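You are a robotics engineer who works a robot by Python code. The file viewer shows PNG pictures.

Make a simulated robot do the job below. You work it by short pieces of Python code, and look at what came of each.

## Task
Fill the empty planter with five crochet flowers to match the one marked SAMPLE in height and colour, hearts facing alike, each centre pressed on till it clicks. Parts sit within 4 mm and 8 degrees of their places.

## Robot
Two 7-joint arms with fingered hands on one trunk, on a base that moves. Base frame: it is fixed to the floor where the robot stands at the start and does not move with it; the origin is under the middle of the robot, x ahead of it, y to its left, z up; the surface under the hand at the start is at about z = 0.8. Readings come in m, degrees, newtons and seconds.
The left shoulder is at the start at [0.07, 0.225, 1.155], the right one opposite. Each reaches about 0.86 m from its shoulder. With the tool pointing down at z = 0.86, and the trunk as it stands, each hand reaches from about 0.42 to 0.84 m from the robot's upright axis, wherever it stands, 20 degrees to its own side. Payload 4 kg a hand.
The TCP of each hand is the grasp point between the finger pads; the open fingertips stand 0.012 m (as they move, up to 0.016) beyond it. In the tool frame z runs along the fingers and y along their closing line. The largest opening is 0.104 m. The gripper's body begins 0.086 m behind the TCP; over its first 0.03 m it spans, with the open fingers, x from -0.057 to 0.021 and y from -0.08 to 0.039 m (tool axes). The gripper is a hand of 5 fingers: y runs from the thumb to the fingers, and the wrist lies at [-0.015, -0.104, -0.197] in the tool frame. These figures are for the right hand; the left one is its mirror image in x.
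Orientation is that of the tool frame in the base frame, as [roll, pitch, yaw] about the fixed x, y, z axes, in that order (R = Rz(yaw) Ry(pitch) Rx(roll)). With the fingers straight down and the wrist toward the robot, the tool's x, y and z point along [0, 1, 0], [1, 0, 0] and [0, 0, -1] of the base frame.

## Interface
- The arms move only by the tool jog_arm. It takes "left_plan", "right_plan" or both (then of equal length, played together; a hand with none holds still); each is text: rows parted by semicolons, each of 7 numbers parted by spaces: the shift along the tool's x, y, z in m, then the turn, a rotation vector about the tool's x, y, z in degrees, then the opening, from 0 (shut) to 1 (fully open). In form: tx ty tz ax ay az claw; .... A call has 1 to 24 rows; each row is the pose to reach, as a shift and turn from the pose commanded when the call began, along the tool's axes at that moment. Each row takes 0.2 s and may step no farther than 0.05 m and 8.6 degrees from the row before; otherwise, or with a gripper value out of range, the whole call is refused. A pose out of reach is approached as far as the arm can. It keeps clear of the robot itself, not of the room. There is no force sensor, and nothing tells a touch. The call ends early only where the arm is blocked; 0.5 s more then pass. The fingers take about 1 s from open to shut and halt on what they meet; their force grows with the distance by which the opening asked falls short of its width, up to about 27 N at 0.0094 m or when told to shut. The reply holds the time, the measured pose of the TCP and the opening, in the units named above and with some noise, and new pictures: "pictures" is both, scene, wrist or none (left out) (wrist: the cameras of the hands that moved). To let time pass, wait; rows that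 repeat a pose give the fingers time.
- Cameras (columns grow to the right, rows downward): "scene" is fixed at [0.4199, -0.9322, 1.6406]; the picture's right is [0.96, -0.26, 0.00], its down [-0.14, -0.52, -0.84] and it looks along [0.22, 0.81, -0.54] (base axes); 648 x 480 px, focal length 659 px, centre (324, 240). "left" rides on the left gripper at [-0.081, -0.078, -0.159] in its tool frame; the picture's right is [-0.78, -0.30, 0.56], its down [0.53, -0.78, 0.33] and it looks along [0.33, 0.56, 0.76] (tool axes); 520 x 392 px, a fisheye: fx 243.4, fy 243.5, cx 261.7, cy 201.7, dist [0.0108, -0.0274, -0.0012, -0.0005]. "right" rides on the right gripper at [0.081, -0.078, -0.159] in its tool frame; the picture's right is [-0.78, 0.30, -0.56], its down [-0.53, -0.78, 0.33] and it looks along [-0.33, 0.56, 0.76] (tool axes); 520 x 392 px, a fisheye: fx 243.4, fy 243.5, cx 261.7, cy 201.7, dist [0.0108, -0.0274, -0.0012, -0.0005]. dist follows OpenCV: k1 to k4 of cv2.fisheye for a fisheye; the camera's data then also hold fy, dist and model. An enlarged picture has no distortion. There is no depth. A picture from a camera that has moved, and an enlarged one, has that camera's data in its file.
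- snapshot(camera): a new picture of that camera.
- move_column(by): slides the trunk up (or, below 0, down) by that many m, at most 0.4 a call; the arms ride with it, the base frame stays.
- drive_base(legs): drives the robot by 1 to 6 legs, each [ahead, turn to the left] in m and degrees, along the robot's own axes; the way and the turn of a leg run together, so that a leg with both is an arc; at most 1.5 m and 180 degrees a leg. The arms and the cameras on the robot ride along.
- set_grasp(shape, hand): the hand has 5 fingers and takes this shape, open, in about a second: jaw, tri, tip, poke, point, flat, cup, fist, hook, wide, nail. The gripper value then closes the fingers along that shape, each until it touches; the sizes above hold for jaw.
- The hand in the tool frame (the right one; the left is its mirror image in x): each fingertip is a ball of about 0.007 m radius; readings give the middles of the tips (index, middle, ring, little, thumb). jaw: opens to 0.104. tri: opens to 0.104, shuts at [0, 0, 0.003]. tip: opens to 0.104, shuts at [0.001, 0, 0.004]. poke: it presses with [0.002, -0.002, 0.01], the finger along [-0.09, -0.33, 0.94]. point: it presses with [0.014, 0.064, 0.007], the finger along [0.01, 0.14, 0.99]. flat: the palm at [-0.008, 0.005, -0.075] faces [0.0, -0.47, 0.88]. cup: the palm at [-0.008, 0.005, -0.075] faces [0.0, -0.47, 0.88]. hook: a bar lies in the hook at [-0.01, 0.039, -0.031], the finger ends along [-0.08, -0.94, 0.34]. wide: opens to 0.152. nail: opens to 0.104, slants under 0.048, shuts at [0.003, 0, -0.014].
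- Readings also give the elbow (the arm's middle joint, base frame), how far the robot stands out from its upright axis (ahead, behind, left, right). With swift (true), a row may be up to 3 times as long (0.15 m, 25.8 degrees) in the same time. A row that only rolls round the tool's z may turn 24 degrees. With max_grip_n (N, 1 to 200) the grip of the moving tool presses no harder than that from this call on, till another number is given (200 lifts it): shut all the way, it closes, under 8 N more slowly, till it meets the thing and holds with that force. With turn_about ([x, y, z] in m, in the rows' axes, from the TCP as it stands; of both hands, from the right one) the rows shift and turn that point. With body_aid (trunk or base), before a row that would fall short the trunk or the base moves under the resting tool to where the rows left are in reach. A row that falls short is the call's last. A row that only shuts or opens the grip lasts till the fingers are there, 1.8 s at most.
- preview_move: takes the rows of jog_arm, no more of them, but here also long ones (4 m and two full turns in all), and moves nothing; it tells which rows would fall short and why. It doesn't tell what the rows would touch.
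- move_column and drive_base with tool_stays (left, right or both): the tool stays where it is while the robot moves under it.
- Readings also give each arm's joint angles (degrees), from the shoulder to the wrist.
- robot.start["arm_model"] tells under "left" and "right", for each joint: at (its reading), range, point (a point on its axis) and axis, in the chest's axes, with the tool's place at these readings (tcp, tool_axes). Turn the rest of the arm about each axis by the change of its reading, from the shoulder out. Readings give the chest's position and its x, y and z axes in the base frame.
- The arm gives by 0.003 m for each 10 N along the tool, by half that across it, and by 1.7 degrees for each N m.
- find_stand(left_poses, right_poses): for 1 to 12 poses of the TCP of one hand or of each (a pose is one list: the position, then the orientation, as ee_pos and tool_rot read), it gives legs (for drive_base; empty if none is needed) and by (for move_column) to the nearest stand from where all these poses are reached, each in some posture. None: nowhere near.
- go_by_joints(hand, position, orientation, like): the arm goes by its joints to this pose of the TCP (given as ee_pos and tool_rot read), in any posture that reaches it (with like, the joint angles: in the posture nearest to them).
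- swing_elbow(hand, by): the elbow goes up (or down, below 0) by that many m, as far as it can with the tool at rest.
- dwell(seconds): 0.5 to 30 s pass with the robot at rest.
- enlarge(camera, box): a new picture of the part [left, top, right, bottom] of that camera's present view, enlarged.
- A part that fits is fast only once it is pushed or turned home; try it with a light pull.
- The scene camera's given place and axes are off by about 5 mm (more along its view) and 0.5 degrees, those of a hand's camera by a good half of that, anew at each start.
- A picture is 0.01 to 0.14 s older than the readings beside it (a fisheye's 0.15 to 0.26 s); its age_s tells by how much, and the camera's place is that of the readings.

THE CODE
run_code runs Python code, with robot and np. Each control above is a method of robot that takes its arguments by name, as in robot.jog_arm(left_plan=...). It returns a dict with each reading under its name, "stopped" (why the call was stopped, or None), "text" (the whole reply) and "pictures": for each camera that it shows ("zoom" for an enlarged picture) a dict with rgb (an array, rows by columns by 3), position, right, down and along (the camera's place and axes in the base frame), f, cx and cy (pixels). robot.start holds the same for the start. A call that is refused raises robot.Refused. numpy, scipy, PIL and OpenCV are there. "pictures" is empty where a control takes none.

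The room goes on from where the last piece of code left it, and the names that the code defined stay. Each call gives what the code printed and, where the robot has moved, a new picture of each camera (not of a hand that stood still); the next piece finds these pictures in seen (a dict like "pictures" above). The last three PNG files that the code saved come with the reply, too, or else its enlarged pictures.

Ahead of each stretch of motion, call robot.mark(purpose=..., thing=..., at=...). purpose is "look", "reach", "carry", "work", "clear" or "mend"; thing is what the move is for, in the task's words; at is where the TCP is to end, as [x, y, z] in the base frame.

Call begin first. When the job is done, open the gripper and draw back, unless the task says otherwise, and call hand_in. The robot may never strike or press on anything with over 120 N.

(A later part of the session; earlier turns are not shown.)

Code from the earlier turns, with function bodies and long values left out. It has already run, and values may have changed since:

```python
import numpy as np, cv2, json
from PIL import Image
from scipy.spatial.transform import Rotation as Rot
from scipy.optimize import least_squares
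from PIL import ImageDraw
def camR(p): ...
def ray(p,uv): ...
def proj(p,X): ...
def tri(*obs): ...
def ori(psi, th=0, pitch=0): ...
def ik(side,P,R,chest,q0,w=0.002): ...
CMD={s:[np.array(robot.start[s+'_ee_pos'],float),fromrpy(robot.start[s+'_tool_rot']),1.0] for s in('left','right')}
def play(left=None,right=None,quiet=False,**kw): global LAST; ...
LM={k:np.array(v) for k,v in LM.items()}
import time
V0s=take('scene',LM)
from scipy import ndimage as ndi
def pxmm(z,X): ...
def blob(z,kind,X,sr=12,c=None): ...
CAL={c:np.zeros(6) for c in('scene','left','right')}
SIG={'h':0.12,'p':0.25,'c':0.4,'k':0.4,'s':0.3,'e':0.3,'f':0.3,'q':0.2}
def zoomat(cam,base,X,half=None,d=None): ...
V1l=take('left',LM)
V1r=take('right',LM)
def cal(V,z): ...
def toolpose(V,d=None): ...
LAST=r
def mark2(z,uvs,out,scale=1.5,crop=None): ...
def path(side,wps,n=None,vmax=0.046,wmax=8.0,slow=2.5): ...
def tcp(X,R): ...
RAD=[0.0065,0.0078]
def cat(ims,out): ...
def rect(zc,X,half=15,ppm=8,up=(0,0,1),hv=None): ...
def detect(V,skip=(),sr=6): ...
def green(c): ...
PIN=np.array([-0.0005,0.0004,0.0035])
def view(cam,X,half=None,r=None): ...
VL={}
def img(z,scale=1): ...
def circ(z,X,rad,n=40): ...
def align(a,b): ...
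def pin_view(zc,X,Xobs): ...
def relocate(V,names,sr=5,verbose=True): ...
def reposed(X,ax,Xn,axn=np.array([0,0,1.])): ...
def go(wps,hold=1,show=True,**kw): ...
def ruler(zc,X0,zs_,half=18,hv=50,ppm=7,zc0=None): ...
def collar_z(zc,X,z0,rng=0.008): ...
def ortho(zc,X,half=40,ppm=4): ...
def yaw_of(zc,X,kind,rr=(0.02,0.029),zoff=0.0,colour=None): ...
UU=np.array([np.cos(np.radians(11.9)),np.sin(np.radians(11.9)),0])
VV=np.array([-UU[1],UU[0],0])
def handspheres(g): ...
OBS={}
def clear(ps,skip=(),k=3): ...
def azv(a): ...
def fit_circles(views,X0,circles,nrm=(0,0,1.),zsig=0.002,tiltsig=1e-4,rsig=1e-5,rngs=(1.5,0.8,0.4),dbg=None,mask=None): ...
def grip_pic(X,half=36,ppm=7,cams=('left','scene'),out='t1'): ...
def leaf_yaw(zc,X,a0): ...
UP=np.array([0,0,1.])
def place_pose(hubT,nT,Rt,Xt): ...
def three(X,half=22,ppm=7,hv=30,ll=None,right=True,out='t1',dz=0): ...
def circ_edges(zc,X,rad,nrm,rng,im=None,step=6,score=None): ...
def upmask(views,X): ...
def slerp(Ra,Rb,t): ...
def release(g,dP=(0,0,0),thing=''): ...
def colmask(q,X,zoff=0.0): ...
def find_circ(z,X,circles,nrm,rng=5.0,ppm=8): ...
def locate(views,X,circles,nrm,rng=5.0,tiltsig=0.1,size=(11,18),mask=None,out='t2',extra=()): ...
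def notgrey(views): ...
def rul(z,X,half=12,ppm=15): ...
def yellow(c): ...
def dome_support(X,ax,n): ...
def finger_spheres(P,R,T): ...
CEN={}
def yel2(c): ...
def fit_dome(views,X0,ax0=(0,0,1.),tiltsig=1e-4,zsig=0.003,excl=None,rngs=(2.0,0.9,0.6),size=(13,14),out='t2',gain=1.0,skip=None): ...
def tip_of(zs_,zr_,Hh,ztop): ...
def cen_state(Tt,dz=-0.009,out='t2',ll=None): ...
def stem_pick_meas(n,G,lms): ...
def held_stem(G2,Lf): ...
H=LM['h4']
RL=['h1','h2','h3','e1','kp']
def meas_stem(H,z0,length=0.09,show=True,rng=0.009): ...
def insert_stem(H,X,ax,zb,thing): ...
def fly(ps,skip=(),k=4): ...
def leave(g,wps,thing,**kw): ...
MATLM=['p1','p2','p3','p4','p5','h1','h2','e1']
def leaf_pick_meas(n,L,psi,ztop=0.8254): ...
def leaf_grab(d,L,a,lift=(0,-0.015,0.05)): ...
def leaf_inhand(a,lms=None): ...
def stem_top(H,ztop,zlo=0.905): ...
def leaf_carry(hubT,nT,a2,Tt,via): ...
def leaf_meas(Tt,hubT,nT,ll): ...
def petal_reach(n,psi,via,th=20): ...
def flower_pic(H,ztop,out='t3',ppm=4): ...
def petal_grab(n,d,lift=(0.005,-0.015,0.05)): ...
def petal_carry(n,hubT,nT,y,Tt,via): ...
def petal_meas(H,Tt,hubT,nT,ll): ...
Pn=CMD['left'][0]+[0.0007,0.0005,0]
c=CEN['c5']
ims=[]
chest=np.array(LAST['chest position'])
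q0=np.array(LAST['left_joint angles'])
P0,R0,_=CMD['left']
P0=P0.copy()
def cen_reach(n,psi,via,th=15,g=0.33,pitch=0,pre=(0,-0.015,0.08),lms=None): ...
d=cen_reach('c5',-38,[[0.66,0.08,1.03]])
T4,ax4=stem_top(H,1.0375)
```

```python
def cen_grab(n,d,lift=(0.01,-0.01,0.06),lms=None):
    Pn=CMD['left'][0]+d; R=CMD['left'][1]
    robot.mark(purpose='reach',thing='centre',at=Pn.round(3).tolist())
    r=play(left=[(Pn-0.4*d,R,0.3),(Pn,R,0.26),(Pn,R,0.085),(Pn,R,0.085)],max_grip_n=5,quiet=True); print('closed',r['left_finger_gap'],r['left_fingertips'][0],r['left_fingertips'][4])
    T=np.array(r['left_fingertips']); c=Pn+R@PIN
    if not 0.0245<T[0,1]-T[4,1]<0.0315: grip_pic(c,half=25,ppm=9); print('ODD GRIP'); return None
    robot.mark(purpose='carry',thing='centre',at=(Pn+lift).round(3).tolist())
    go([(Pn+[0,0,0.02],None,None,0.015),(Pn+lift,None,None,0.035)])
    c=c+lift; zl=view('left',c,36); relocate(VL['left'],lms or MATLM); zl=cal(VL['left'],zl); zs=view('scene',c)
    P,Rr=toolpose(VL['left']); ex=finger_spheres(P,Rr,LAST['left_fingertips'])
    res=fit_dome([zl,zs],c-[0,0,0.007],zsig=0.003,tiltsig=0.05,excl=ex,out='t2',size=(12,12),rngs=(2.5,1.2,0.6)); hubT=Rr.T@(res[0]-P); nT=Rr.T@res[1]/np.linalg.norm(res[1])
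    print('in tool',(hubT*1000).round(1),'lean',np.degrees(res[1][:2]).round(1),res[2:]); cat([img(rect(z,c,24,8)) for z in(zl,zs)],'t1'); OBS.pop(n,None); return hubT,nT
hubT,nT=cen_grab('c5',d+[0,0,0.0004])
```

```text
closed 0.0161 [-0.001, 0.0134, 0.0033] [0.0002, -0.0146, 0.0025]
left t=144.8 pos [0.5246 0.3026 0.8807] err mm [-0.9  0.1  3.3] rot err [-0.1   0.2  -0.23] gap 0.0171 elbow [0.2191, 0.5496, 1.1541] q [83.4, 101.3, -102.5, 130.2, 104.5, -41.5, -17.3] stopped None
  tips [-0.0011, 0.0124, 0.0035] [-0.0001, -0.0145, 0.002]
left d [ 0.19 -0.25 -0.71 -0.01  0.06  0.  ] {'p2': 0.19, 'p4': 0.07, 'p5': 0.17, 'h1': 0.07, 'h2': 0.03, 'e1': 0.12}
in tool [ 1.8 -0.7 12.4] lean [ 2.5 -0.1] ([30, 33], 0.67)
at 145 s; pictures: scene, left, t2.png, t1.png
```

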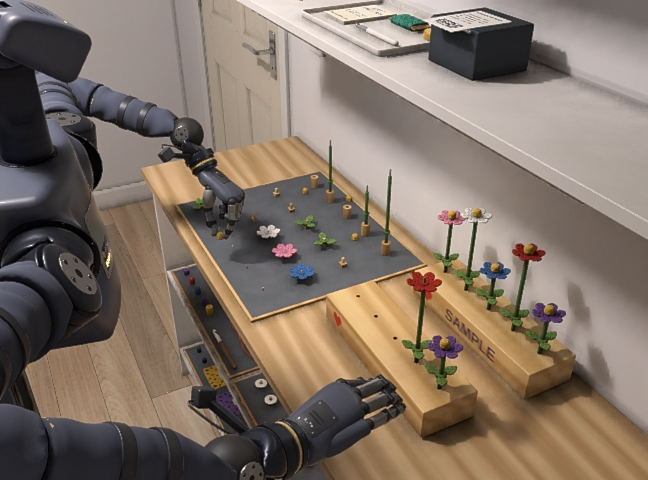

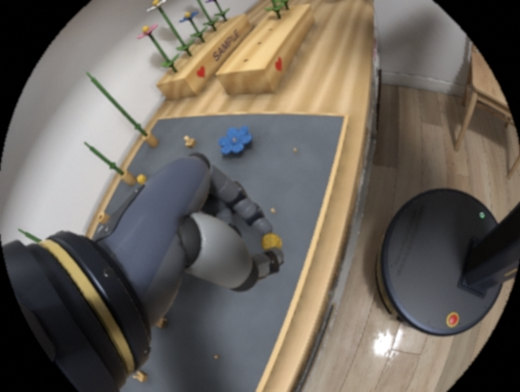

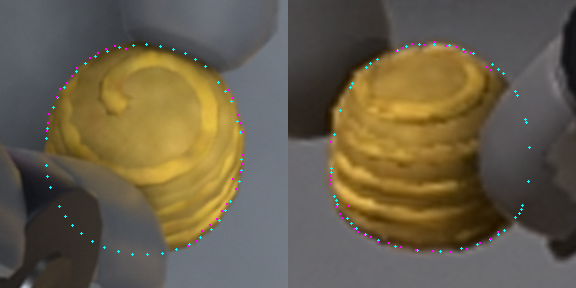

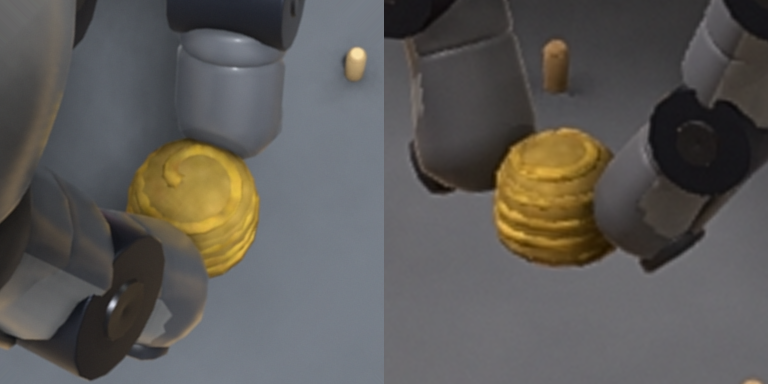

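```python
def cen_carry(hubT,nT,Tt,via,psi=-18):
    R0=CMD['left'][1]; Pt,Rt=place_pose(hubT,nT,ori(psi,15),Tt+[0,0,0.004])
    ps=path('left',[(np.array(v),slerp(R0,Rt,0.4 if i==len(via)-1 else 0.15),None) for i,v in enumerate(via)]+[(Pt+[-0.02,0.06,0.016],Rt,None),(Pt,Rt,None,0.03)],vmax=0.049)
    robot.mark(purpose='carry',thing='centre',at=Pt.round(3).tolist()); fly(ps); print(LAST['left_fingertips'][0],LAST['left_fingertips'][4])
def cen_meas(Tt,hubT,nT,ll):
    zl,zs,zr=three(Tt+[0,0,0.005],half=19,ppm=7.5,hv=22,ll=ll)
    P,Rr=toolpose(VL['left']); ex=finger_spheres(P,Rr,LAST['left_fingertips'])
    res=fit_dome([zl,zs,zr],P+Rr@(hubT+[0.0003,0,0.0015]),ax0=Rr@nT,zsig=0.003,tiltsig=0.06,excl=ex,out='t2',size=(12,13),rngs=(2.8,1.4,0.7,0.6),gain=1.5); print('mouth-tip mm',((res[0]-Tt)*1000).round(2),'lean',np.degrees(res[1][:2]).round(1),res[2:],'in tool',(Rr.T@(res[0]-P)*1000).round(1))
    return res[0],res[1]
cen_carry(hubT,nT,T4,[[0.62,0.16,1.0]])
X,nr=cen_meas(T4,hubT,nT,['h1','h2','h3','kr']); T4b,_=stem_top(H,1.0375)
```

```text
17 every row is in reach
clearance mm [('f4c', np.float64(7.0), 16), ('f4', np.float64(10.6), 16), ('shelf', np.float64(33.0), 13), ('mat', np.float64(86.9), 0)]
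left t=148.5 pos [ 0.7908 -0.1653  1.0558] err mm [-1.4  0.4  1.9] rot err [-0.18  0.19 -0.03] gap 0.0134 elbow [0.584, 0.2142, 1.2187] q [101.6, 1.6, -90.8, 72.3, 75.1, -60.6, 63.7] stopped None
[-0.0011, 0.0124, 0.0035] [0.0006, -0.0122, 0.0031]
left d [-0.09  0.48 -0.65 -0.18 -0.01  0.08] {'h1': 0.07, 'h2': 0.07, 'h3': 0.02}
mouth-tip mm [-0.74  0.92  4.16] lean [-4.4 -0.4] ([28, 26, 38], 0.63) in tool [ 2.4  0.2 13.5]
tip-hole mm [ 0.49 -0.08] lean [ 0.03 -0.1 ] [30, 31, 1, 5] rms 0.04
at 149 s; pictures: scene, left, t1.png, t2.png
```

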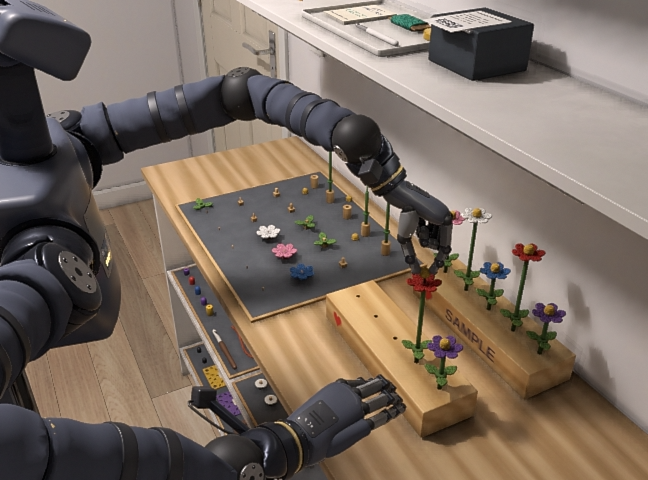

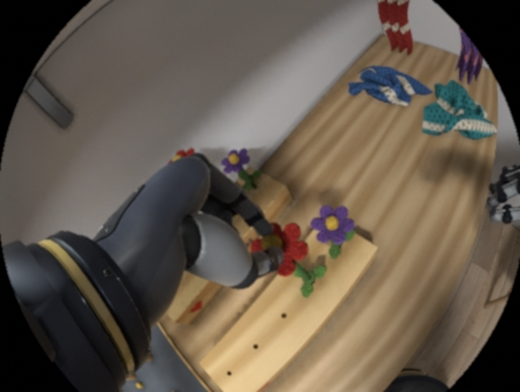

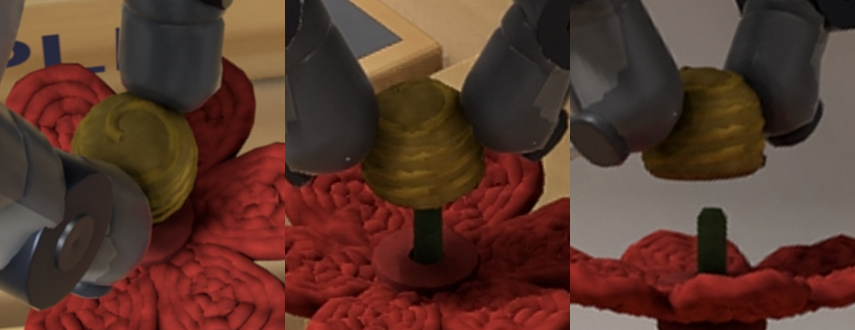

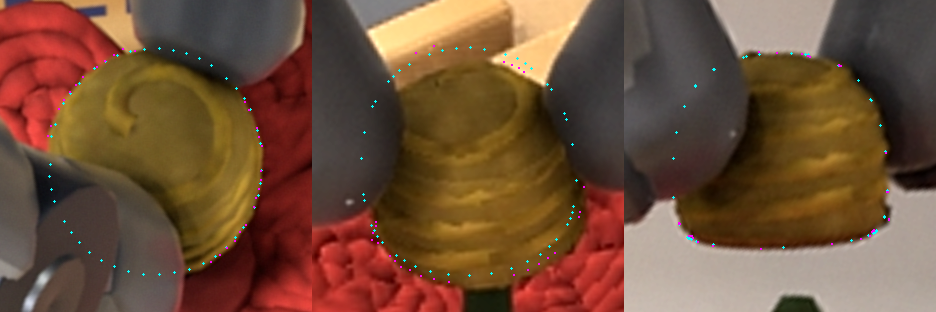

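```python
def find_dome(z,X,ax,excl,rng=4,ppm=8):
    q=rect(z,X+0.006*ax,10+rng+1,ppm); c=cv2.GaussianBlur(q['rgb'].astype(float),(0,0),1); R_,G_,B_=c[...,0]+2,c[...,1]+2,c[...,2]+2
    m=((B_/G_<0.47)&(G_/R_>0.55)&(G_/R_<1.0)&(G_>12)).astype(np.float32)
    n=m.shape[0]; yy,xx=np.mgrid[:n,:n]+.5; w=np.ones_like(m); k=pxmm(q,X)*1000
    for s in excl:
        u,v=proj(q,s[:3]); w[np.hypot(xx-u,yy-v)<(s[3]+0.0005)*k]=0
    pts=np.array([proj(q,dome_support(X,ax,np.cos(t)*q['right']+np.sin(t)*q['down'])) for t in np.radians(np.arange(0,360,5))])
    T=np.zeros_like(m); cv2.fillPoly(T,[np.round((pts-.5)*16).astype(np.int32)],1,shift=4); kk=int(rng*ppm)
    S=cv2.matchTemplate(((2*m-1)*w).astype(np.float32),T[kk:n-kk,kk:n-kk],cv2.TM_CCORR); j=np.unravel_index(S.argmax(),S.shape)
    return q,proj(q,X)+[j[1]-kk,j[0]-kk]
def cen_fit(vs,X,ax,tiltsig=0.06):
    P,Rr=toolpose(VL['left']); ex=finger_spheres(P,Rr,LAST['left_fingertips']); ax=ax/np.linalg.norm(ax)
    X0,miss=tri(*[find_dome(z,X,ax,ex) for z in vs])
    res=fit_dome(vs,X0,ax0=ax,zsig=0.002,tiltsig=tiltsig,excl=ex,out='t2',size=(12,14),rngs=(0.9,0.6,0.5),gain=1.5); print('coarse',miss,'->',((res[0]-X0)*1000).round(1),'lean',np.degrees(res[1][:2]).round(1),res[2:],'in tool',(Rr.T@(res[0]-P)*1000).round(1))
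    return res[0],res[1]
def static(X):
    zs=view('scene',X); zr=view('right',X,24); relocate(VL['right'],RL,verbose=False); return [zs,cal(VL['right'],zr)]
vs=static(T4+[0,0,0.005]); X,nr=cen_fit(vs,X,UP); print((X-T4b)*1000)
```

```text
coarse [0.7, 0.7] -> [-0.7 -0.2  0.3] lean [-4.4 -0.3] ([24, 43], 0.69) in tool [ 1.5 -0.5 13.7]
[-1.8295  0.1277  4.227 ]
at 149 s; pictures: t2.png
```

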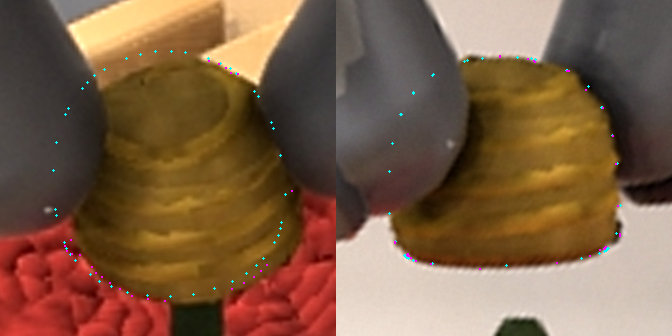

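```python
def ymask(z,X,ax):
    c=ndi.gaussian_filter(z['rgb'].astype(float),(.8,.8,0))+2; u,v=proj(z,X+0.005*ax); k=int(3*pxmm(z,X)); p=c[int(v)-k:int(v)+k,int(u)-k:int(u)+k].reshape(-1,3)
    p=p[(p[:,2]/p[:,1]<0.55)]; bg=np.median(p[:,2]/p[:,1]); gr=np.median(p[:,1]/p[:,0])
    return np.clip((bg+0.16-c[...,2]/c[...,1])/0.08+.5,0,1)*np.clip((c[...,1]/c[...,0]-(gr-0.24))/0.1+.5,0,1)*np.clip((1.03-c[...,1]/c[...,0])/0.08+.5,0,1)
def cen_fit(vs,X,ax,tiltsig=0.06,rng=3.5,out='t2'):
    P,Rr=toolpose(VL['left']); ex=finger_spheres(P,Rr,LAST['left_fingertips']); ax=np.array(ax)/np.linalg.norm(ax); D=[]
    for z in vs:
        q=rect(z,X+0.006*ax,14,8); m=ymask(q,X,ax); c=q['rgb'].astype(float)+2
        sat=(c.max(-1)-c.min(-1))/c.max(-1); n=m.shape[0]; yy,xx=np.mgrid[:n,:n]+.5; near=np.zeros((n,n),bool)
        for s in ex:
            u,v=proj(q,s[:3]); near|=np.hypot(xx-u,yy-v)<(s[3]+0.003)*8000*np.linalg.norm(X-q['position'])/np.linalg.norm(s[:3]-q['position'])
        fing=ndi.binary_dilation(ndi.binary_opening(near&(sat<0.33),iterations=2),iterations=4)
        D.append((q,ndi.gaussian_filter(m,1),(~fing).astype(float),xx,yy))
    ts=np.radians(np.arange(0,360,7.5))
    def res(x,soft):
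        a=np.r_[x[3:5],1]; a/=np.linalg.norm(a); o=[]
        for q,m,w,xx,yy in D:
            N=np.outer(np.cos(ts),q['right'])+np.outer(np.sin(ts),q['down']); pts=proj(q,np.array([dome_support(x[:3],a,n) for n in N]))
            sd=np.max((xx[::2,::2,None]-pts[:,0])*np.cos(ts)+(yy[::2,::2,None]-pts[:,1])*np.sin(ts),-1)/8
            o.append(((1/(1+np.exp(np.clip(sd/soft,-30,30))))-m[::2,::2]).ravel()*w[::2,::2].ravel())
        return np.r_[np.concatenate(o),(x[3:5]-ax[:2]/ax[2])/tiltsig*1.0]
    x=np.r_[X,ax[:2]/ax[2]]
    for soft in(0.6,0.25,0.12): x=least_squares(res,x,args=(soft,),x_scale=[1e-3]*3+[.1,.1],diff_step=None,max_nfev=25,xtol=1e-5).x
    a=np.r_[x[3:5],1]; an=a/np.linalg.norm(a); ims=[]
    for z,(q0,m,w,_,_) in zip(vs,D):
        q=rect(z,x[:3]+0.006*an,12,12); q['rgb']=np.clip(q['rgb']*1.5,0,255).astype(np.uint8)
        ims.append(mark2(q,[proj(q,dome_support(x[:3],an,np.cos(t)*q['right']+np.sin(t)*q['down'])) for t in ts],None,1))
    ims+=[Image.fromarray((255*(m*w+0.4*(1-w))).astype(np.uint8)).convert('RGB') for q0,m,w,_,_ in D]; cat(ims,out)
    print('lean',np.degrees(a[:2]).round(1),'in tool',(Rr.T@(x[:3]-P)*1000).round(1)); return x[:3],a
t0=time.time(); X,nr=cen_fit(vs,X,UP); print((X-T4b)*1000,time.time()-t0)
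```

```text
lean [0.5 4.2] in tool [ 0.8  0.3 14.3]
[-1.3367 -0.8594  3.7923] 4.30035400390625
at 149 s; pictures: t2.png
```

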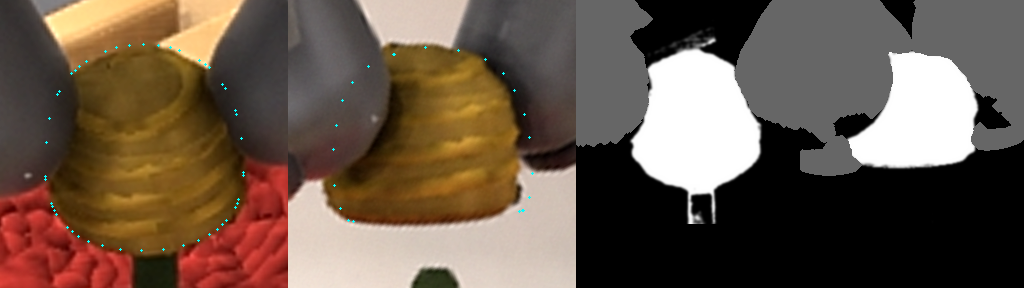

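```python
def cen_fit(vs,X,ax,tiltsig=0.06,out='t2',zsig=None):
    P,Rr=toolpose(VL['left']); ex=finger_spheres(P,Rr,LAST['left_fingertips']); ax=np.array(ax)/np.linalg.norm(ax); D=[]
    for z in vs:
        q=rect(z,X+0.006*ax,14,8); m=ymask(q,X,ax); c=ndi.gaussian_filter(q['rgb'].astype(float),(.8,.8,0))+2
        lab,_=ndi.label(ndi.binary_opening(m>0.5,iterations=3)); keep=ndi.binary_dilation(lab==np.bincount(lab[lab>0]).argmax(),iterations=3); m=m*keep
        sat=(c.max(-1)-c.min(-1))/c.max(-1); n=m.shape[0]; yy,xx=np.mgrid[:n,:n]+.5; near=np.zeros((n,n),bool)
        for s in ex:
            u,v=proj(q,s[:3]); near|=np.hypot(xx-u,yy-v)<(s[3]+0.003)*8000*np.linalg.norm(X-q['position'])/np.linalg.norm(s[:3]-q['position'])
        fing=ndi.binary_dilation(ndi.binary_opening(near&(sat<0.42)&(c.max(-1)<112),iterations=2),iterations=2)&(m<0.8)
        D.append((q,ndi.gaussian_filter(m,0.8),(~fing).astype(float),xx,yy))
    ts=np.radians(np.arange(0,360,7.5))
    def res(x,soft):
        a=np.r_[x[3:5],1]; a/=np.linalg.norm(a); o=[]
        for q,m,w,xx,yy in D:
            N=np.outer(np.cos(ts),q['right'])+np.outer(np.sin(ts),q['down']); pts=proj(q,np.array([dome_support(x[:3],a,n) for n in N]))
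            sd=np.max((xx[::2,::2,None]-pts[:,0])*np.cos(ts)+(yy[::2,::2,None]-pts[:,1])*np.sin(ts),-1)/8
            o.append(((1/(1+np.exp(np.clip(sd/soft,-30,30))))-m[::2,::2]).ravel()*w[::2,::2].ravel())
        return np.r_[np.concatenate(o),(x[3:5]-ax[:2]/ax[2])/tiltsig*2.0]
    x=np.r_[X,ax[:2]/ax[2]]
    for soft in(0.5,0.2,0.12): x=least_squares(res,x,args=(soft,),x_scale=[1e-3]*3+[.1,.1],max_nfev=25,xtol=1e-6).x
    a=np.r_[x[3:5],1]; an=a/np.linalg.norm(a); ims=[]
    for z,(q0,m,w,_,_) in zip(vs,D):
        q=rect(z,x[:3]+0.006*an,12,12); q['rgb']=np.clip(q['rgb']*1.5,0,255).astype(np.uint8)
        ims.append(mark2(q,[proj(q,dome_support(x[:3],an,np.cos(t)*q['right']+np.sin(t)*q['down'])) for t in ts],None,1))
    ims+=[Image.fromarray((255*(m*w+0.4*(1-w))).astype(np.uint8)).convert('RGB').resize((150,150)) for q0,m,w,_,_ in D]
    if out: cat(ims,out)
    print('lean',np.degrees(a[:2]).round(1),'in tool',(Rr.T@(x[:3]-P)*1000).round(1)); return x[:3],a
X,nr=cen_fit(vs,X,UP); print((X-T4b)*1000,(T4b-T4)*1000)
```

```text
lean [0.3 2.5] in tool [ 1.   0.2 14.2]
[-1.342  -0.622   3.8216] [0.1248 0.0791 0.    ]
at 149 s; pictures: t2.png
```

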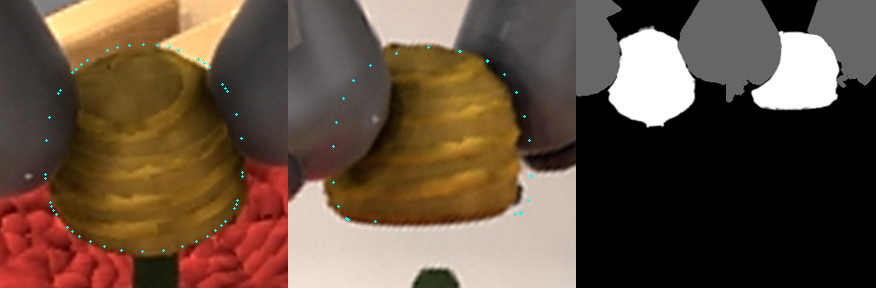

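```python
Pn=CMD['left'][0]+[0.0003,-0.0008,0]
robot.mark(purpose='carry',thing='centre',at=(Pn-[0,0,0.0105]).round(3).tolist())
r=go([(Pn-[0,0,0.0025],None,None,0.003),(Pn-[0,0,0.0105],None,None,0.004)],slow=1.3,hold=0)
zl,zs,zr=three(T4+[0,0,-0.003],half=19,ppm=7.5,hv=22,ll=['h1','h2','h3'])
X,nr=cen_fit([zs,zr],T4-[0,0,0.007],UP); print((X-T4)*1000)
```

```text
left t=149.5 pos [ 0.7928 -0.1667  1.0459] err mm [ 0.3 -0.2  2.5] rot err [-0.09  0.16 -0.03] gap 0.0142 elbow [0.5862, 0.2153, 1.2143] q [100.7, 1.6, -91.3, 72.6, 74.0, -60.0, 64.3] stopped None
  tips [-0.0011, 0.0124, 0.0035] [-0.0013, -0.0133, 0.0017]
left d [ 0.07 -0.92 -2.02 -0.06 -0.05  0.02] {'h1': 0.17, 'h2': 0.08, 'h3': 0.2}
lean [4.4 0.7] in tool [-0.1 -1.4 14.5]
[-1.7817 -3.0112 -5.0108]
at 150 s; pictures: scene, left, t1.png, t2.png
```

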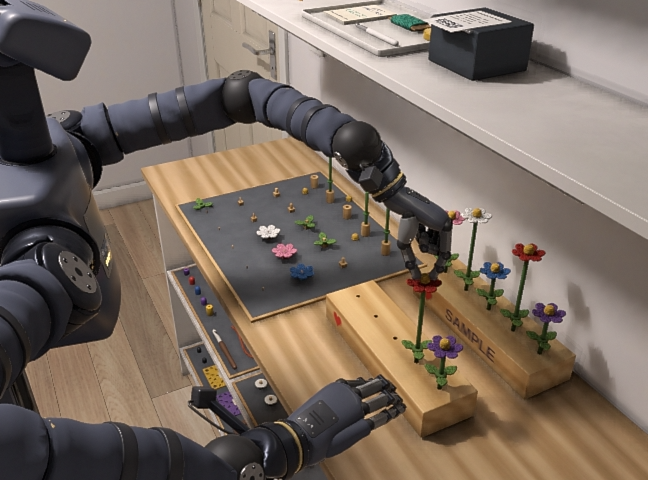

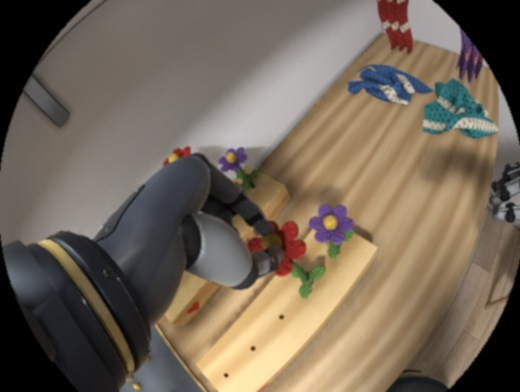

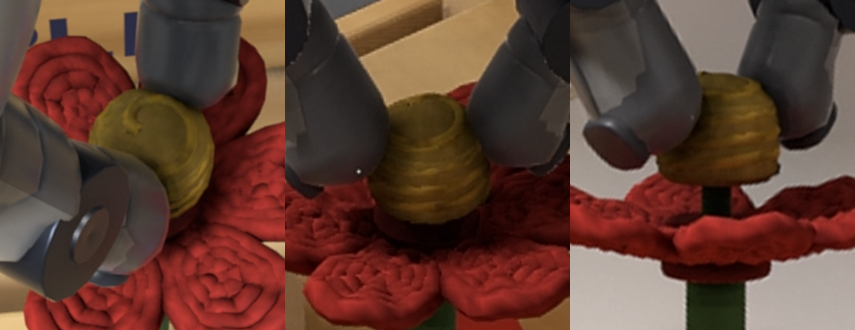

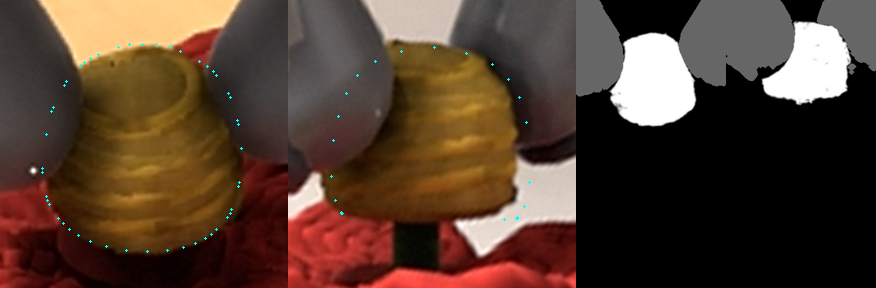

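```python
def press_pull(H,Tt,dn=0.0075,up=0.0095):
    P0=CMD['left'][0].copy(); robot.mark(purpose='work',thing='centre',at=(P0-[0,0,dn]).round(3).tolist())
    go([(P0-[0,0,dn],None,None,0.0022)],slow=1.4,max_grip_n=10)
    def pics():
        a=view('right',Tt-[0,0,0.006],22); relocate(VL['right'],RL,verbose=False); a=cal(VL['right'],a); b=cal(VL['right'],zoomat('right',VL['right']['base'],np.r_[H[:2],0.885],22))
        z0=round(Tt[2],2); return [ruler(a,H,np.arange(z0-0.03,z0+0.021,0.005),half=24,ppm=5,hv=26),ruler(b,H,np.arange(0.86,0.911,0.005),half=24,ppm=5,hv=26)]
    A=pics()
    go([(P0+[0,0,up-dn],None,None,0.004)],slow=1.4)
    B=pics(); cat([A[0],B[0],A[1],B[1]],'t1')
press_pull(H,T4)
```

```text
left t=150.8 pos [ 0.7908 -0.1657  1.0429] err mm [-1.7  0.8  7. ] rot err [-0.28 -0.08  0.15] gap 0.0132 elbow [0.5865, 0.2156, 1.2112] q [100.3, 1.8, -91.4, 73.1, 73.4, -59.6, 64.9] stopped None
  tips [-0.0014, 0.0093, 0.003] [-0.0014, -0.0122, 0.0021]
left t=152.3 pos [ 0.7915 -0.1656  1.0492] err mm [-1.   0.9  3.8] rot err [-0.18  0.19 -0.03] gap 0.0099 elbow [0.5856, 0.2143, 1.2196] q [101.8, 1.6, -92.1, 72.5, 75.3, -59.5, 64.3] stopped None
  tips [-0.0017, 0.006, 0.002] [-0.0021, -0.0071, 0.0014]
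at 152 s; pictures: scene, left, t1.png
```

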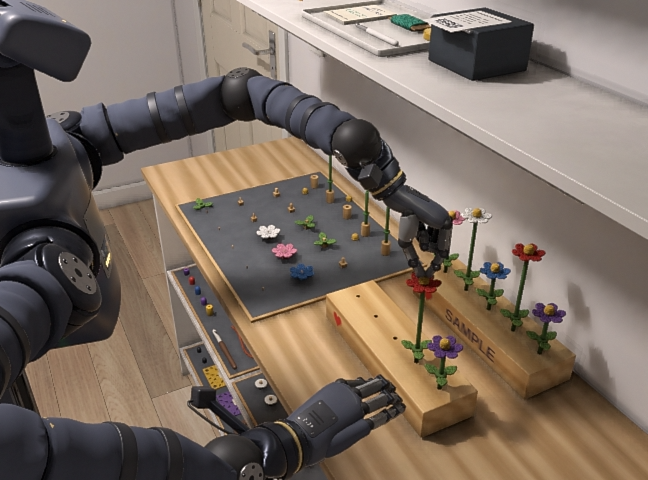

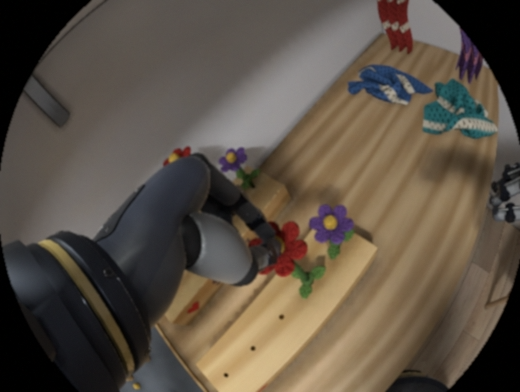

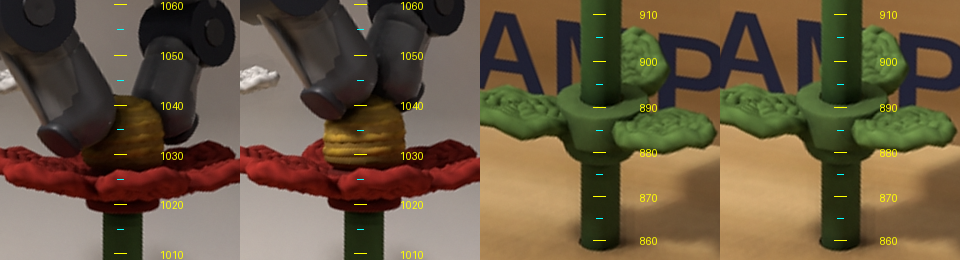

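```python
def pics2(H,Tt):
    a=view('right',Tt-[0,0,0.006],22); relocate(VL['right'],RL,verbose=False); a=cal(VL['right'],a); b=cal(VL['right'],zoomat('right',VL['right']['base'],np.r_[H[:2],0.885],22))
    z0=round(Tt[2],2); return [ruler(a,H,np.arange(z0-0.03,z0+0.021,0.005),half=24,ppm=5,hv=26),ruler(b,H,np.arange(0.86,0.911,0.005),half=24,ppm=5,hv=26)]
P0,R0,_=CMD['left']; P0=P0.copy(); P1=P0-[0,0,0.0092]
robot.mark(purpose='mend',thing='centre',at=P1.round(3).tolist())
r=play(left=[(P0,R0,0.22),(P0-[0,0,0.005],R0,0.22),(P1,R0,0.22),(P1,R0,0.22),(P1,R0,0.1),(P1,R0,0.1)],max_grip_n=5); print(r['left_fingertips'][0],r['left_fingertips'][4])
A=pics2(H,T4)
robot.mark(purpose='work',thing='centre',at=(P1+[0,0,0.004]).round(3).tolist())
go([(P1+[0,0,0.004],None,None,0.003)],slow=1.3)
B=pics2(H,T4); cat([A[0],B[0],A[1],B[1]],'t1')
```

```text
left t=154.9 pos [ 0.7903 -0.1658  1.0405] err mm [-2.2  0.7  4.3] rot err [-0.18  0.19 -0.03] gap 0.0155 elbow [0.5878, 0.2154, 1.2152] q [101.0, 1.7, -92.5, 73.0, 74.3, -59.0, 65.0] stopped None
[-0.0009, 0.0111, 0.0026] [-0.0005, -0.0159, 0.0028]
left t=156.2 pos [ 0.7907 -0.1664  1.0416] err mm [-1.8  0.1  1.4] rot err [-0.15  0.28  0.05] gap 0.0155 elbow [0.5847, 0.2155, 1.2173] q [101.2, 1.6, -92.3, 72.9, 74.5, -59.2, 64.9] stopped None
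  tips [-0.0005, 0.0124, 0.0042] [0.0001, -0.0161, 0.0023]
at 156 s; pictures: scene, left, t1.png
```

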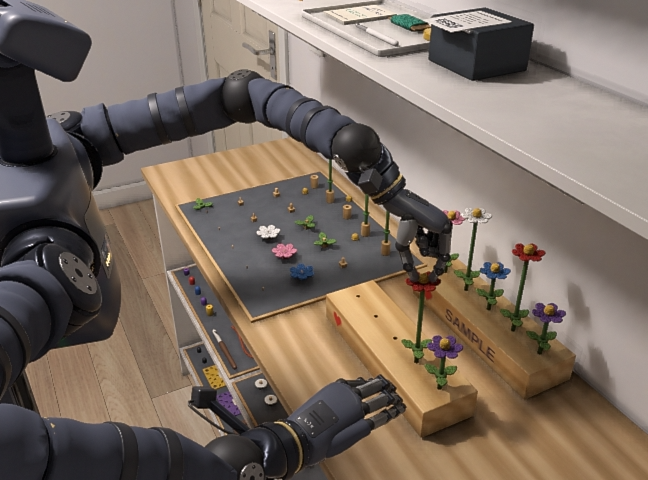

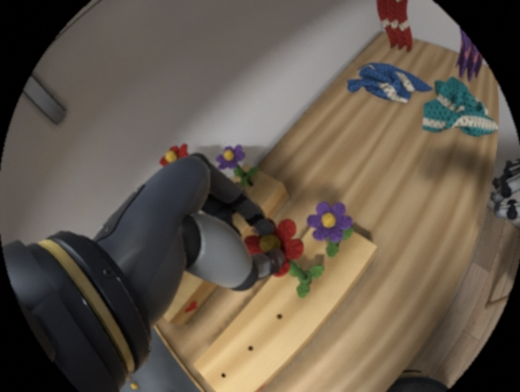

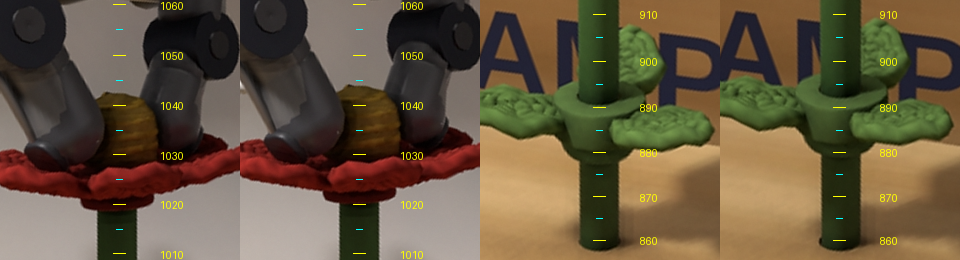

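```python
P2=CMD['left'][0]+[0,0,0.0035]
robot.mark(purpose='work',thing='centre',at=P2.round(3).tolist())
go([(P2,None,None,0.003)],slow=1.3)
C_=pics2(H,T4); cat([B[0],C_[0],B[1],C_[1]],'t1')
```

```text
left t=156.9 pos [ 0.7921 -0.1672  1.0469] err mm [-0.4 -0.7  3.2] rot err [-0.18  0.19 -0.03] gap 0.0154 elbow [0.5895, 0.2125, 1.2172] q [101.4, 1.6, -92.0, 72.6, 74.9, -59.6, 64.4] stopped None
  tips [-0.0005, 0.0124, 0.0042] [0.0001, -0.0161, 0.0023]
at 157 s; pictures: scene, left, t1.png
```

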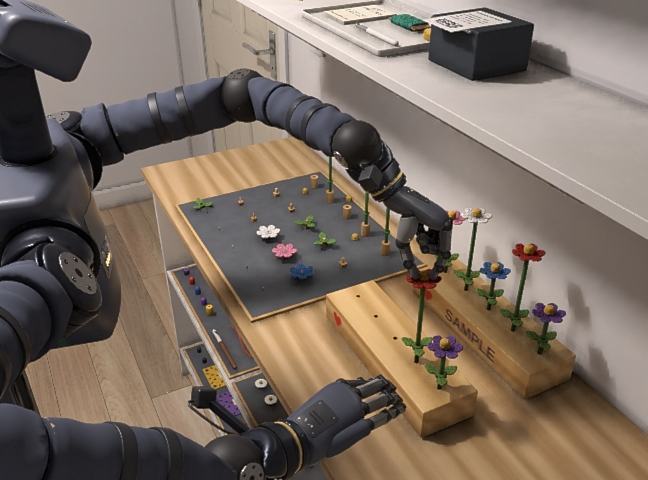

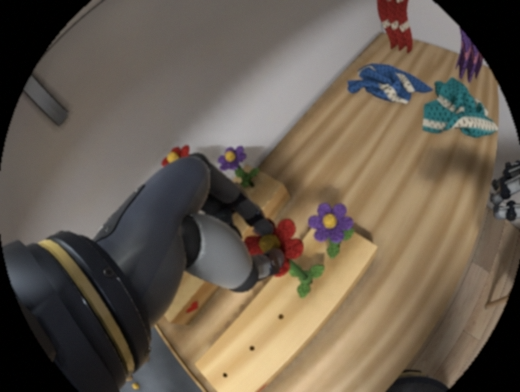

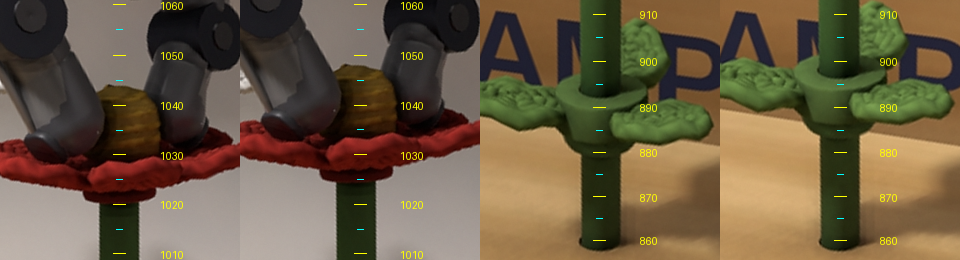

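```python
P0=CMD['left'][0].copy()
robot.mark(purpose='work',thing='centre',at=(P0-[0,0,0.006]).round(3).tolist())
go([(P0+[0.0005,0,-0.0058],None,None,0.004)],slow=1.2,hold=0,quiet=True,show=False)
P0,R0,_=CMD['left']; P0=P0.copy(); OBS['f4c']=(H[0],H[1],0.0085,0.8,1.042)
leave(0.21,[(P0+[0,0,0.012],R0,0.25,0.012),(P0+[-0.004,0.014,0.028],R0,0.28,0.02)],'centre')
def stem_reach(n,psi,via,thing,lms,th=25):
    R0=CMD['left'][1]; R=ori(psi,th); G=np.array([*LM[n][:2],LM[n][2]-0.0325]); Pg=tcp(G,R); x0=azv(psi+90)
    ps=path('left',[(np.array(v),slerp(R0,R,0.6),0.36) for v in via]+[(Pg+0.03*x0+[-0.03,-0.02,0.055],R,0.36),(Pg+0.016*x0+[0,0,0.028],R,0.36,0.025),(Pg,R,0.36,0.016)],vmax=0.049)
    robot.mark(purpose='reach',thing=thing,at=Pg.round(3).tolist()); fly(ps)
    return stem_pick_meas(n,G,lms),G
R=ori(35,25); clear([(tcp(np.array([*LM['s4'][:2],z_]),R),R,0.36) for z_ in(0.905,0.94,0.97)],k=4)
d,G=stem_reach('s4',35,[[0.745,0.12,1.04]],'short stem',['s4','s5','p3','p4','p5','h1','h2'])
flower_pic(H,1.04,ppm=2.6)
```

```text
clearance mm [('s4', np.float64(10.9), 0), ('sock4', np.float64(60.3), 0), ('wall', np.float64(66.3), 0), ('s5', np.float64(71.0), 0)]
20 every row is in reach
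clearance mm [('s4', np.float64(10.9), 19), ('f4c', np.float64(21.6), 0), ('f4', np.float64(24.2), 0), ('shelf', np.float64(37.1), 0)]
left t=166.0 pos [0.8625 0.3222 0.909 ] err mm [-0.6  0.8  0.7] rot err [-0.04  0.41 -0.27] gap 0.0359 elbow [0.458, 0.4926, 1.1469] q [89.9, 57.3, -101.8, 90.5, 54.4, -47.6, 93.7] stopped None
left d [ 0.46  0.44 -0.48 -0.01  0.03  0.02] {'s4': 0.06, 's5': 0.23}
24 14 stem [0.8645 0.32   0.9054] rms 0.03 shift mm [ 0.73  0.17 -0.66] in tool [0.02 0.69 0.71]
at 166 s; pictures: scene, left, t1.png, t3.png
```

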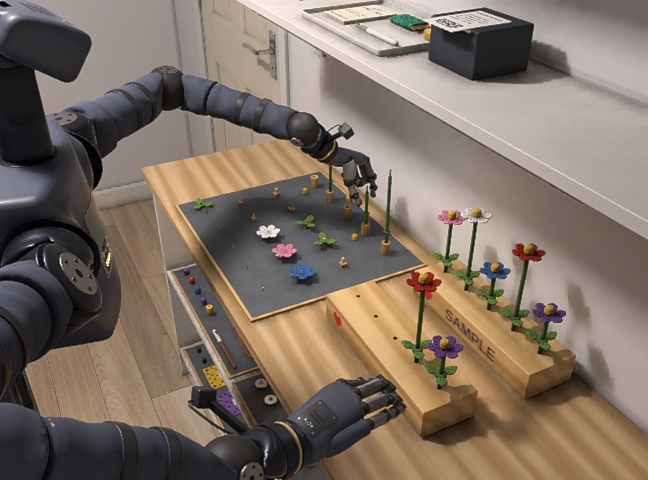

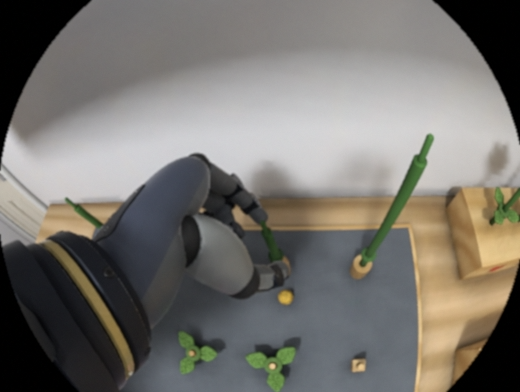

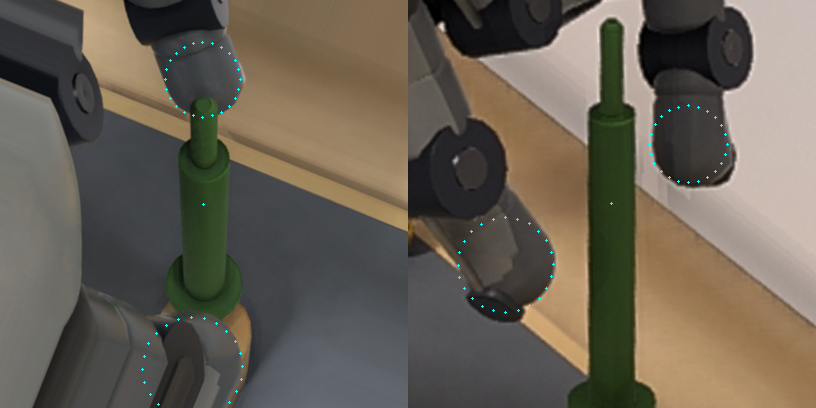

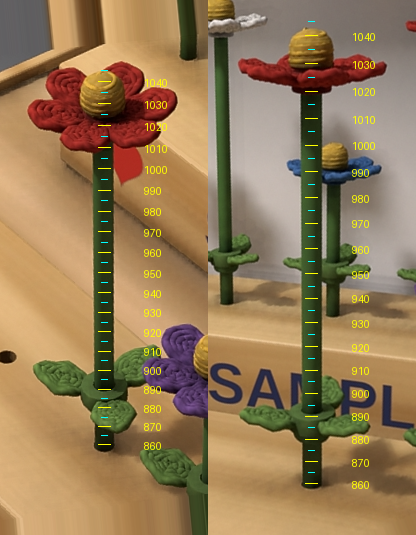

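```python
def stem_grab(n,d,G,thing,lift=(-0.025,-0.005,0.052)):
    Pn=CMD['left'][0]+np.r_[d[:2],0]; R=CMD['left'][1]
    robot.mark(purpose='reach',thing=thing,at=Pn.round(3).tolist())
    r=play(left=[(Pn,R,0.26),(Pn,R,0.025),(Pn,R,0.025)],max_grip_n=6,quiet=True); T=np.array(r['left_fingertips']); print('closed',T[0],T[4])
    if not 0.0165<T[0,1]-T[4,1]<0.023: grip_pic(G); print('ODD GRIP'); return None
    robot.mark(purpose='carry',thing=thing,at=(Pn+lift).round(3).tolist())
    go([(Pn+[0,0,0.037],None,None,0.012),(Pn+lift,None,None,0.015)]); OBS.pop(n,None)
    Lf=G[2]-0.8085; X,ax=held_stem(G+lift,Lf); P,R0=toolpose(VL['left'])
    return R0.T@(X-Lf*ax-P),R0.T@ax
botT,axT=stem_grab('s4',d,G,'short stem')
```

```text
closed [-0.0022  0.0081  0.0029] [ 0.0002 -0.0101  0.0022]
left t=170.3 pos [0.8379 0.319  0.9605] err mm [-0.9  2.4  0.2] rot err [-0.04  0.41 -0.27] gap 0.0074 elbow [0.437, 0.5041, 1.1644] q [95.7, 61.2, -100.5, 98.1, 57.6, -54.5, 92.7] stopped None
  tips [-0.0022, 0.0081, 0.0029] [0.0002, -0.0101, 0.0022]
27 40 [0.8397 0.3161 0.9574] lean [-0.3  0.1] rms 0.05
at 170 s; pictures: scene, left, t1.png
```

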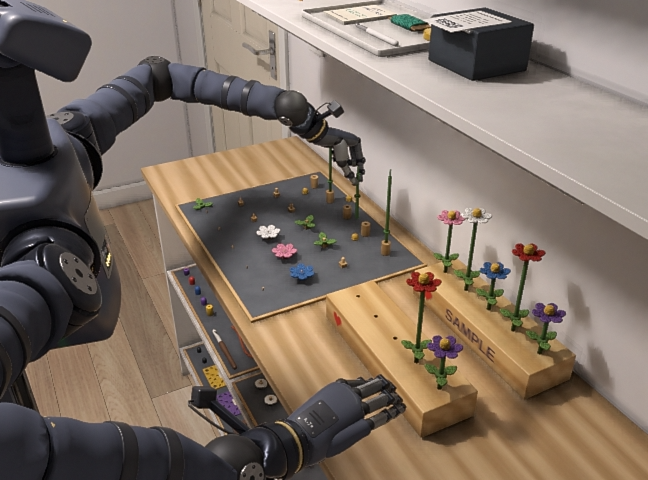

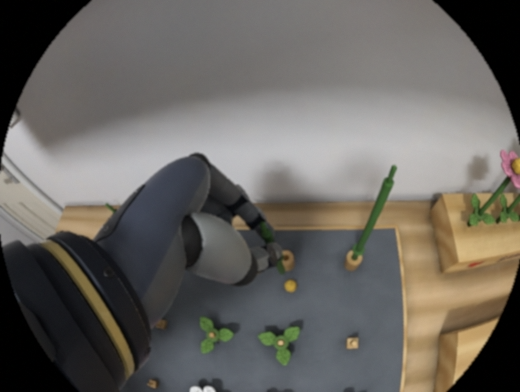

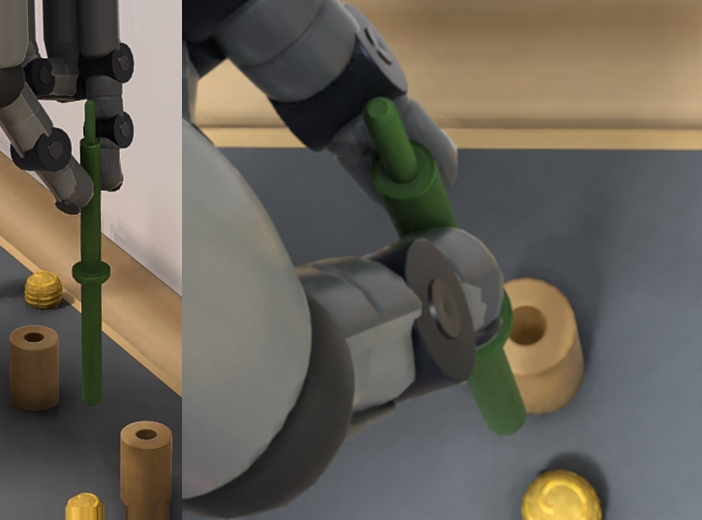

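```python
view('right',LM['h2'],20); relocate(VL['right'],['h1','h2','h3','e1','kp','p5'])
V=VL['right']; d_=V['d'].copy(); LMC={'right':{},'left':{}}
for n in('e1','e2','kp','kw','kr','kv','p5','p4'):
    z=zoomat('right',V['base'],LM[n])
    if z is None: continue
    zc=cal(V,z); q=rect(zc,LM[n],22,6); b=blob(q,n[0],LM[n],4)
    if b is not None:
        o,dd=ray(q,b[1]+.5); LMC['right'][n]=o+dd*((LM[n]-o)@dd); print(n,((LMC['right'][n]-LM[n])*1000).round(2),round(b[2]))
def relocate(V,names,sr=5,verbose=True):
    cam=V['cam']
    for n in names:
        z=zoomat(cam,V['base'],LM[n])
        if z is not None: V['z'][n]=z
    detect(V,sr=sr); ns=list(V['obs']); o,R0=V['nom']
    if not ns: print('no landmarks'); return
    dirs=np.array([camR(V['z'][n]).T@ray(V['z'][n],V['obs'][n]+0.5)[1] for n in ns]); L=np.array([LMC[cam].get(n,LM[n]) for n in ns]); sg=np.array([0.15 if n in LMC[cam] else SIG[n[0]] for n in ns])*1e-3
    def e(d):
        d=d+CAL[cam]; return np.cross((L-o-R0@d[:3])@(R0@Rot.from_rotvec(d[3:]).as_matrix()),dirs)
    pr=np.r_[[.0009]*3,[np.radians(.12)]*3]; s=least_squares(lambda d:np.r_[(e(d)/sg[:,None]).ravel(),d/pr],np.zeros(6),x_scale=1e-3,loss='soft_l1',f_scale=2)
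    def f(d):
        o_=e(d)/sg[:,None]; n_=np.linalg.norm(o_,axis=1,keepdims=True)+1e-9; return np.r_[(o_/n_*np.sqrt(4*np.log1p(n_**2/4))).ravel(),d/pr]
    s=least_squares(f,s.x,x_scale=1e-3); V['d']=s.x
    if verbose: print(cam,'d',(s.x*[1e3,1e3,1e3,57.3,57.3,57.3]).round(2),dict(zip(ns,(np.linalg.norm(e(s.x),axis=1)*1000).round(2).tolist())))
RL=['h1','h2','e1','e2','kp','kw','kr','kv']
def stem_carry(H,botT,axT,via,thing,psi=12):
    R0=CMD['left'][1]; Pt,Rt=place_pose(botT,axT,ori(psi,25),H+[0,0,0.005])
    ps=path('left',[(np.r_[v,Pt[2]+0.016],slerp(R0,Rt,0.5),None) for v in via]+[(Pt+[-0.008,0.035,0.012],Rt,None),(Pt,Rt,None,0.02)])
    robot.mark(purpose='carry',thing=thing,at=Pt.round(3).tolist()); fly(ps); return meas_stem(H,0.007,length=0.075,rng=0.014)
H=LM['h3']
X,ax,zb=stem_carry(H,botT,axT,[[0.775,0.22]],'short stem')
```

```text
right d [ 0.26  0.16 -0.22  0.01 -0.02  0.01] {'h1': 0.05, 'h2': 0.04, 'h3': 0.05, 'e1': 0.16, 'kp': 0.12}
e1 [ 0.12 -0.1  -0.03] 370
e2 [ 0.   -0.12 -0.2 ] 474
kp [ 0.08 -0.08  0.12] 167
kw [ 0.04 -0.02  0.25] 164
kr [-0.04  0.11  0.19] 170
kv [-0.06  0.16 -0.04] 192
14 every row is in reach
clearance mm [('f4', np.float64(31.3), 13), ('f4c', np.float64(52.8), 13), ('s5', np.float64(67.6), 3), ('planter', np.float64(94.1), 13)]
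left t=173.5 pos [ 0.7775 -0.097   0.9664] err mm [-0.2  1.1  1.6] rot err [-0.12 -0.02 -0.11] gap 0.0074 elbow [0.5877, 0.2768, 1.1705] q [94.4, 12.5, -96.7, 93.9, 52.4, -67.6, 112.1] stopped None
n [20, 22] offset mm [-0.78 -0.22  7.  ] lean deg [-0.21 -0.05] rms 0.02 foot mm [5.2 6.1]
at 174 s; pictures: scene, left, t1.png
```

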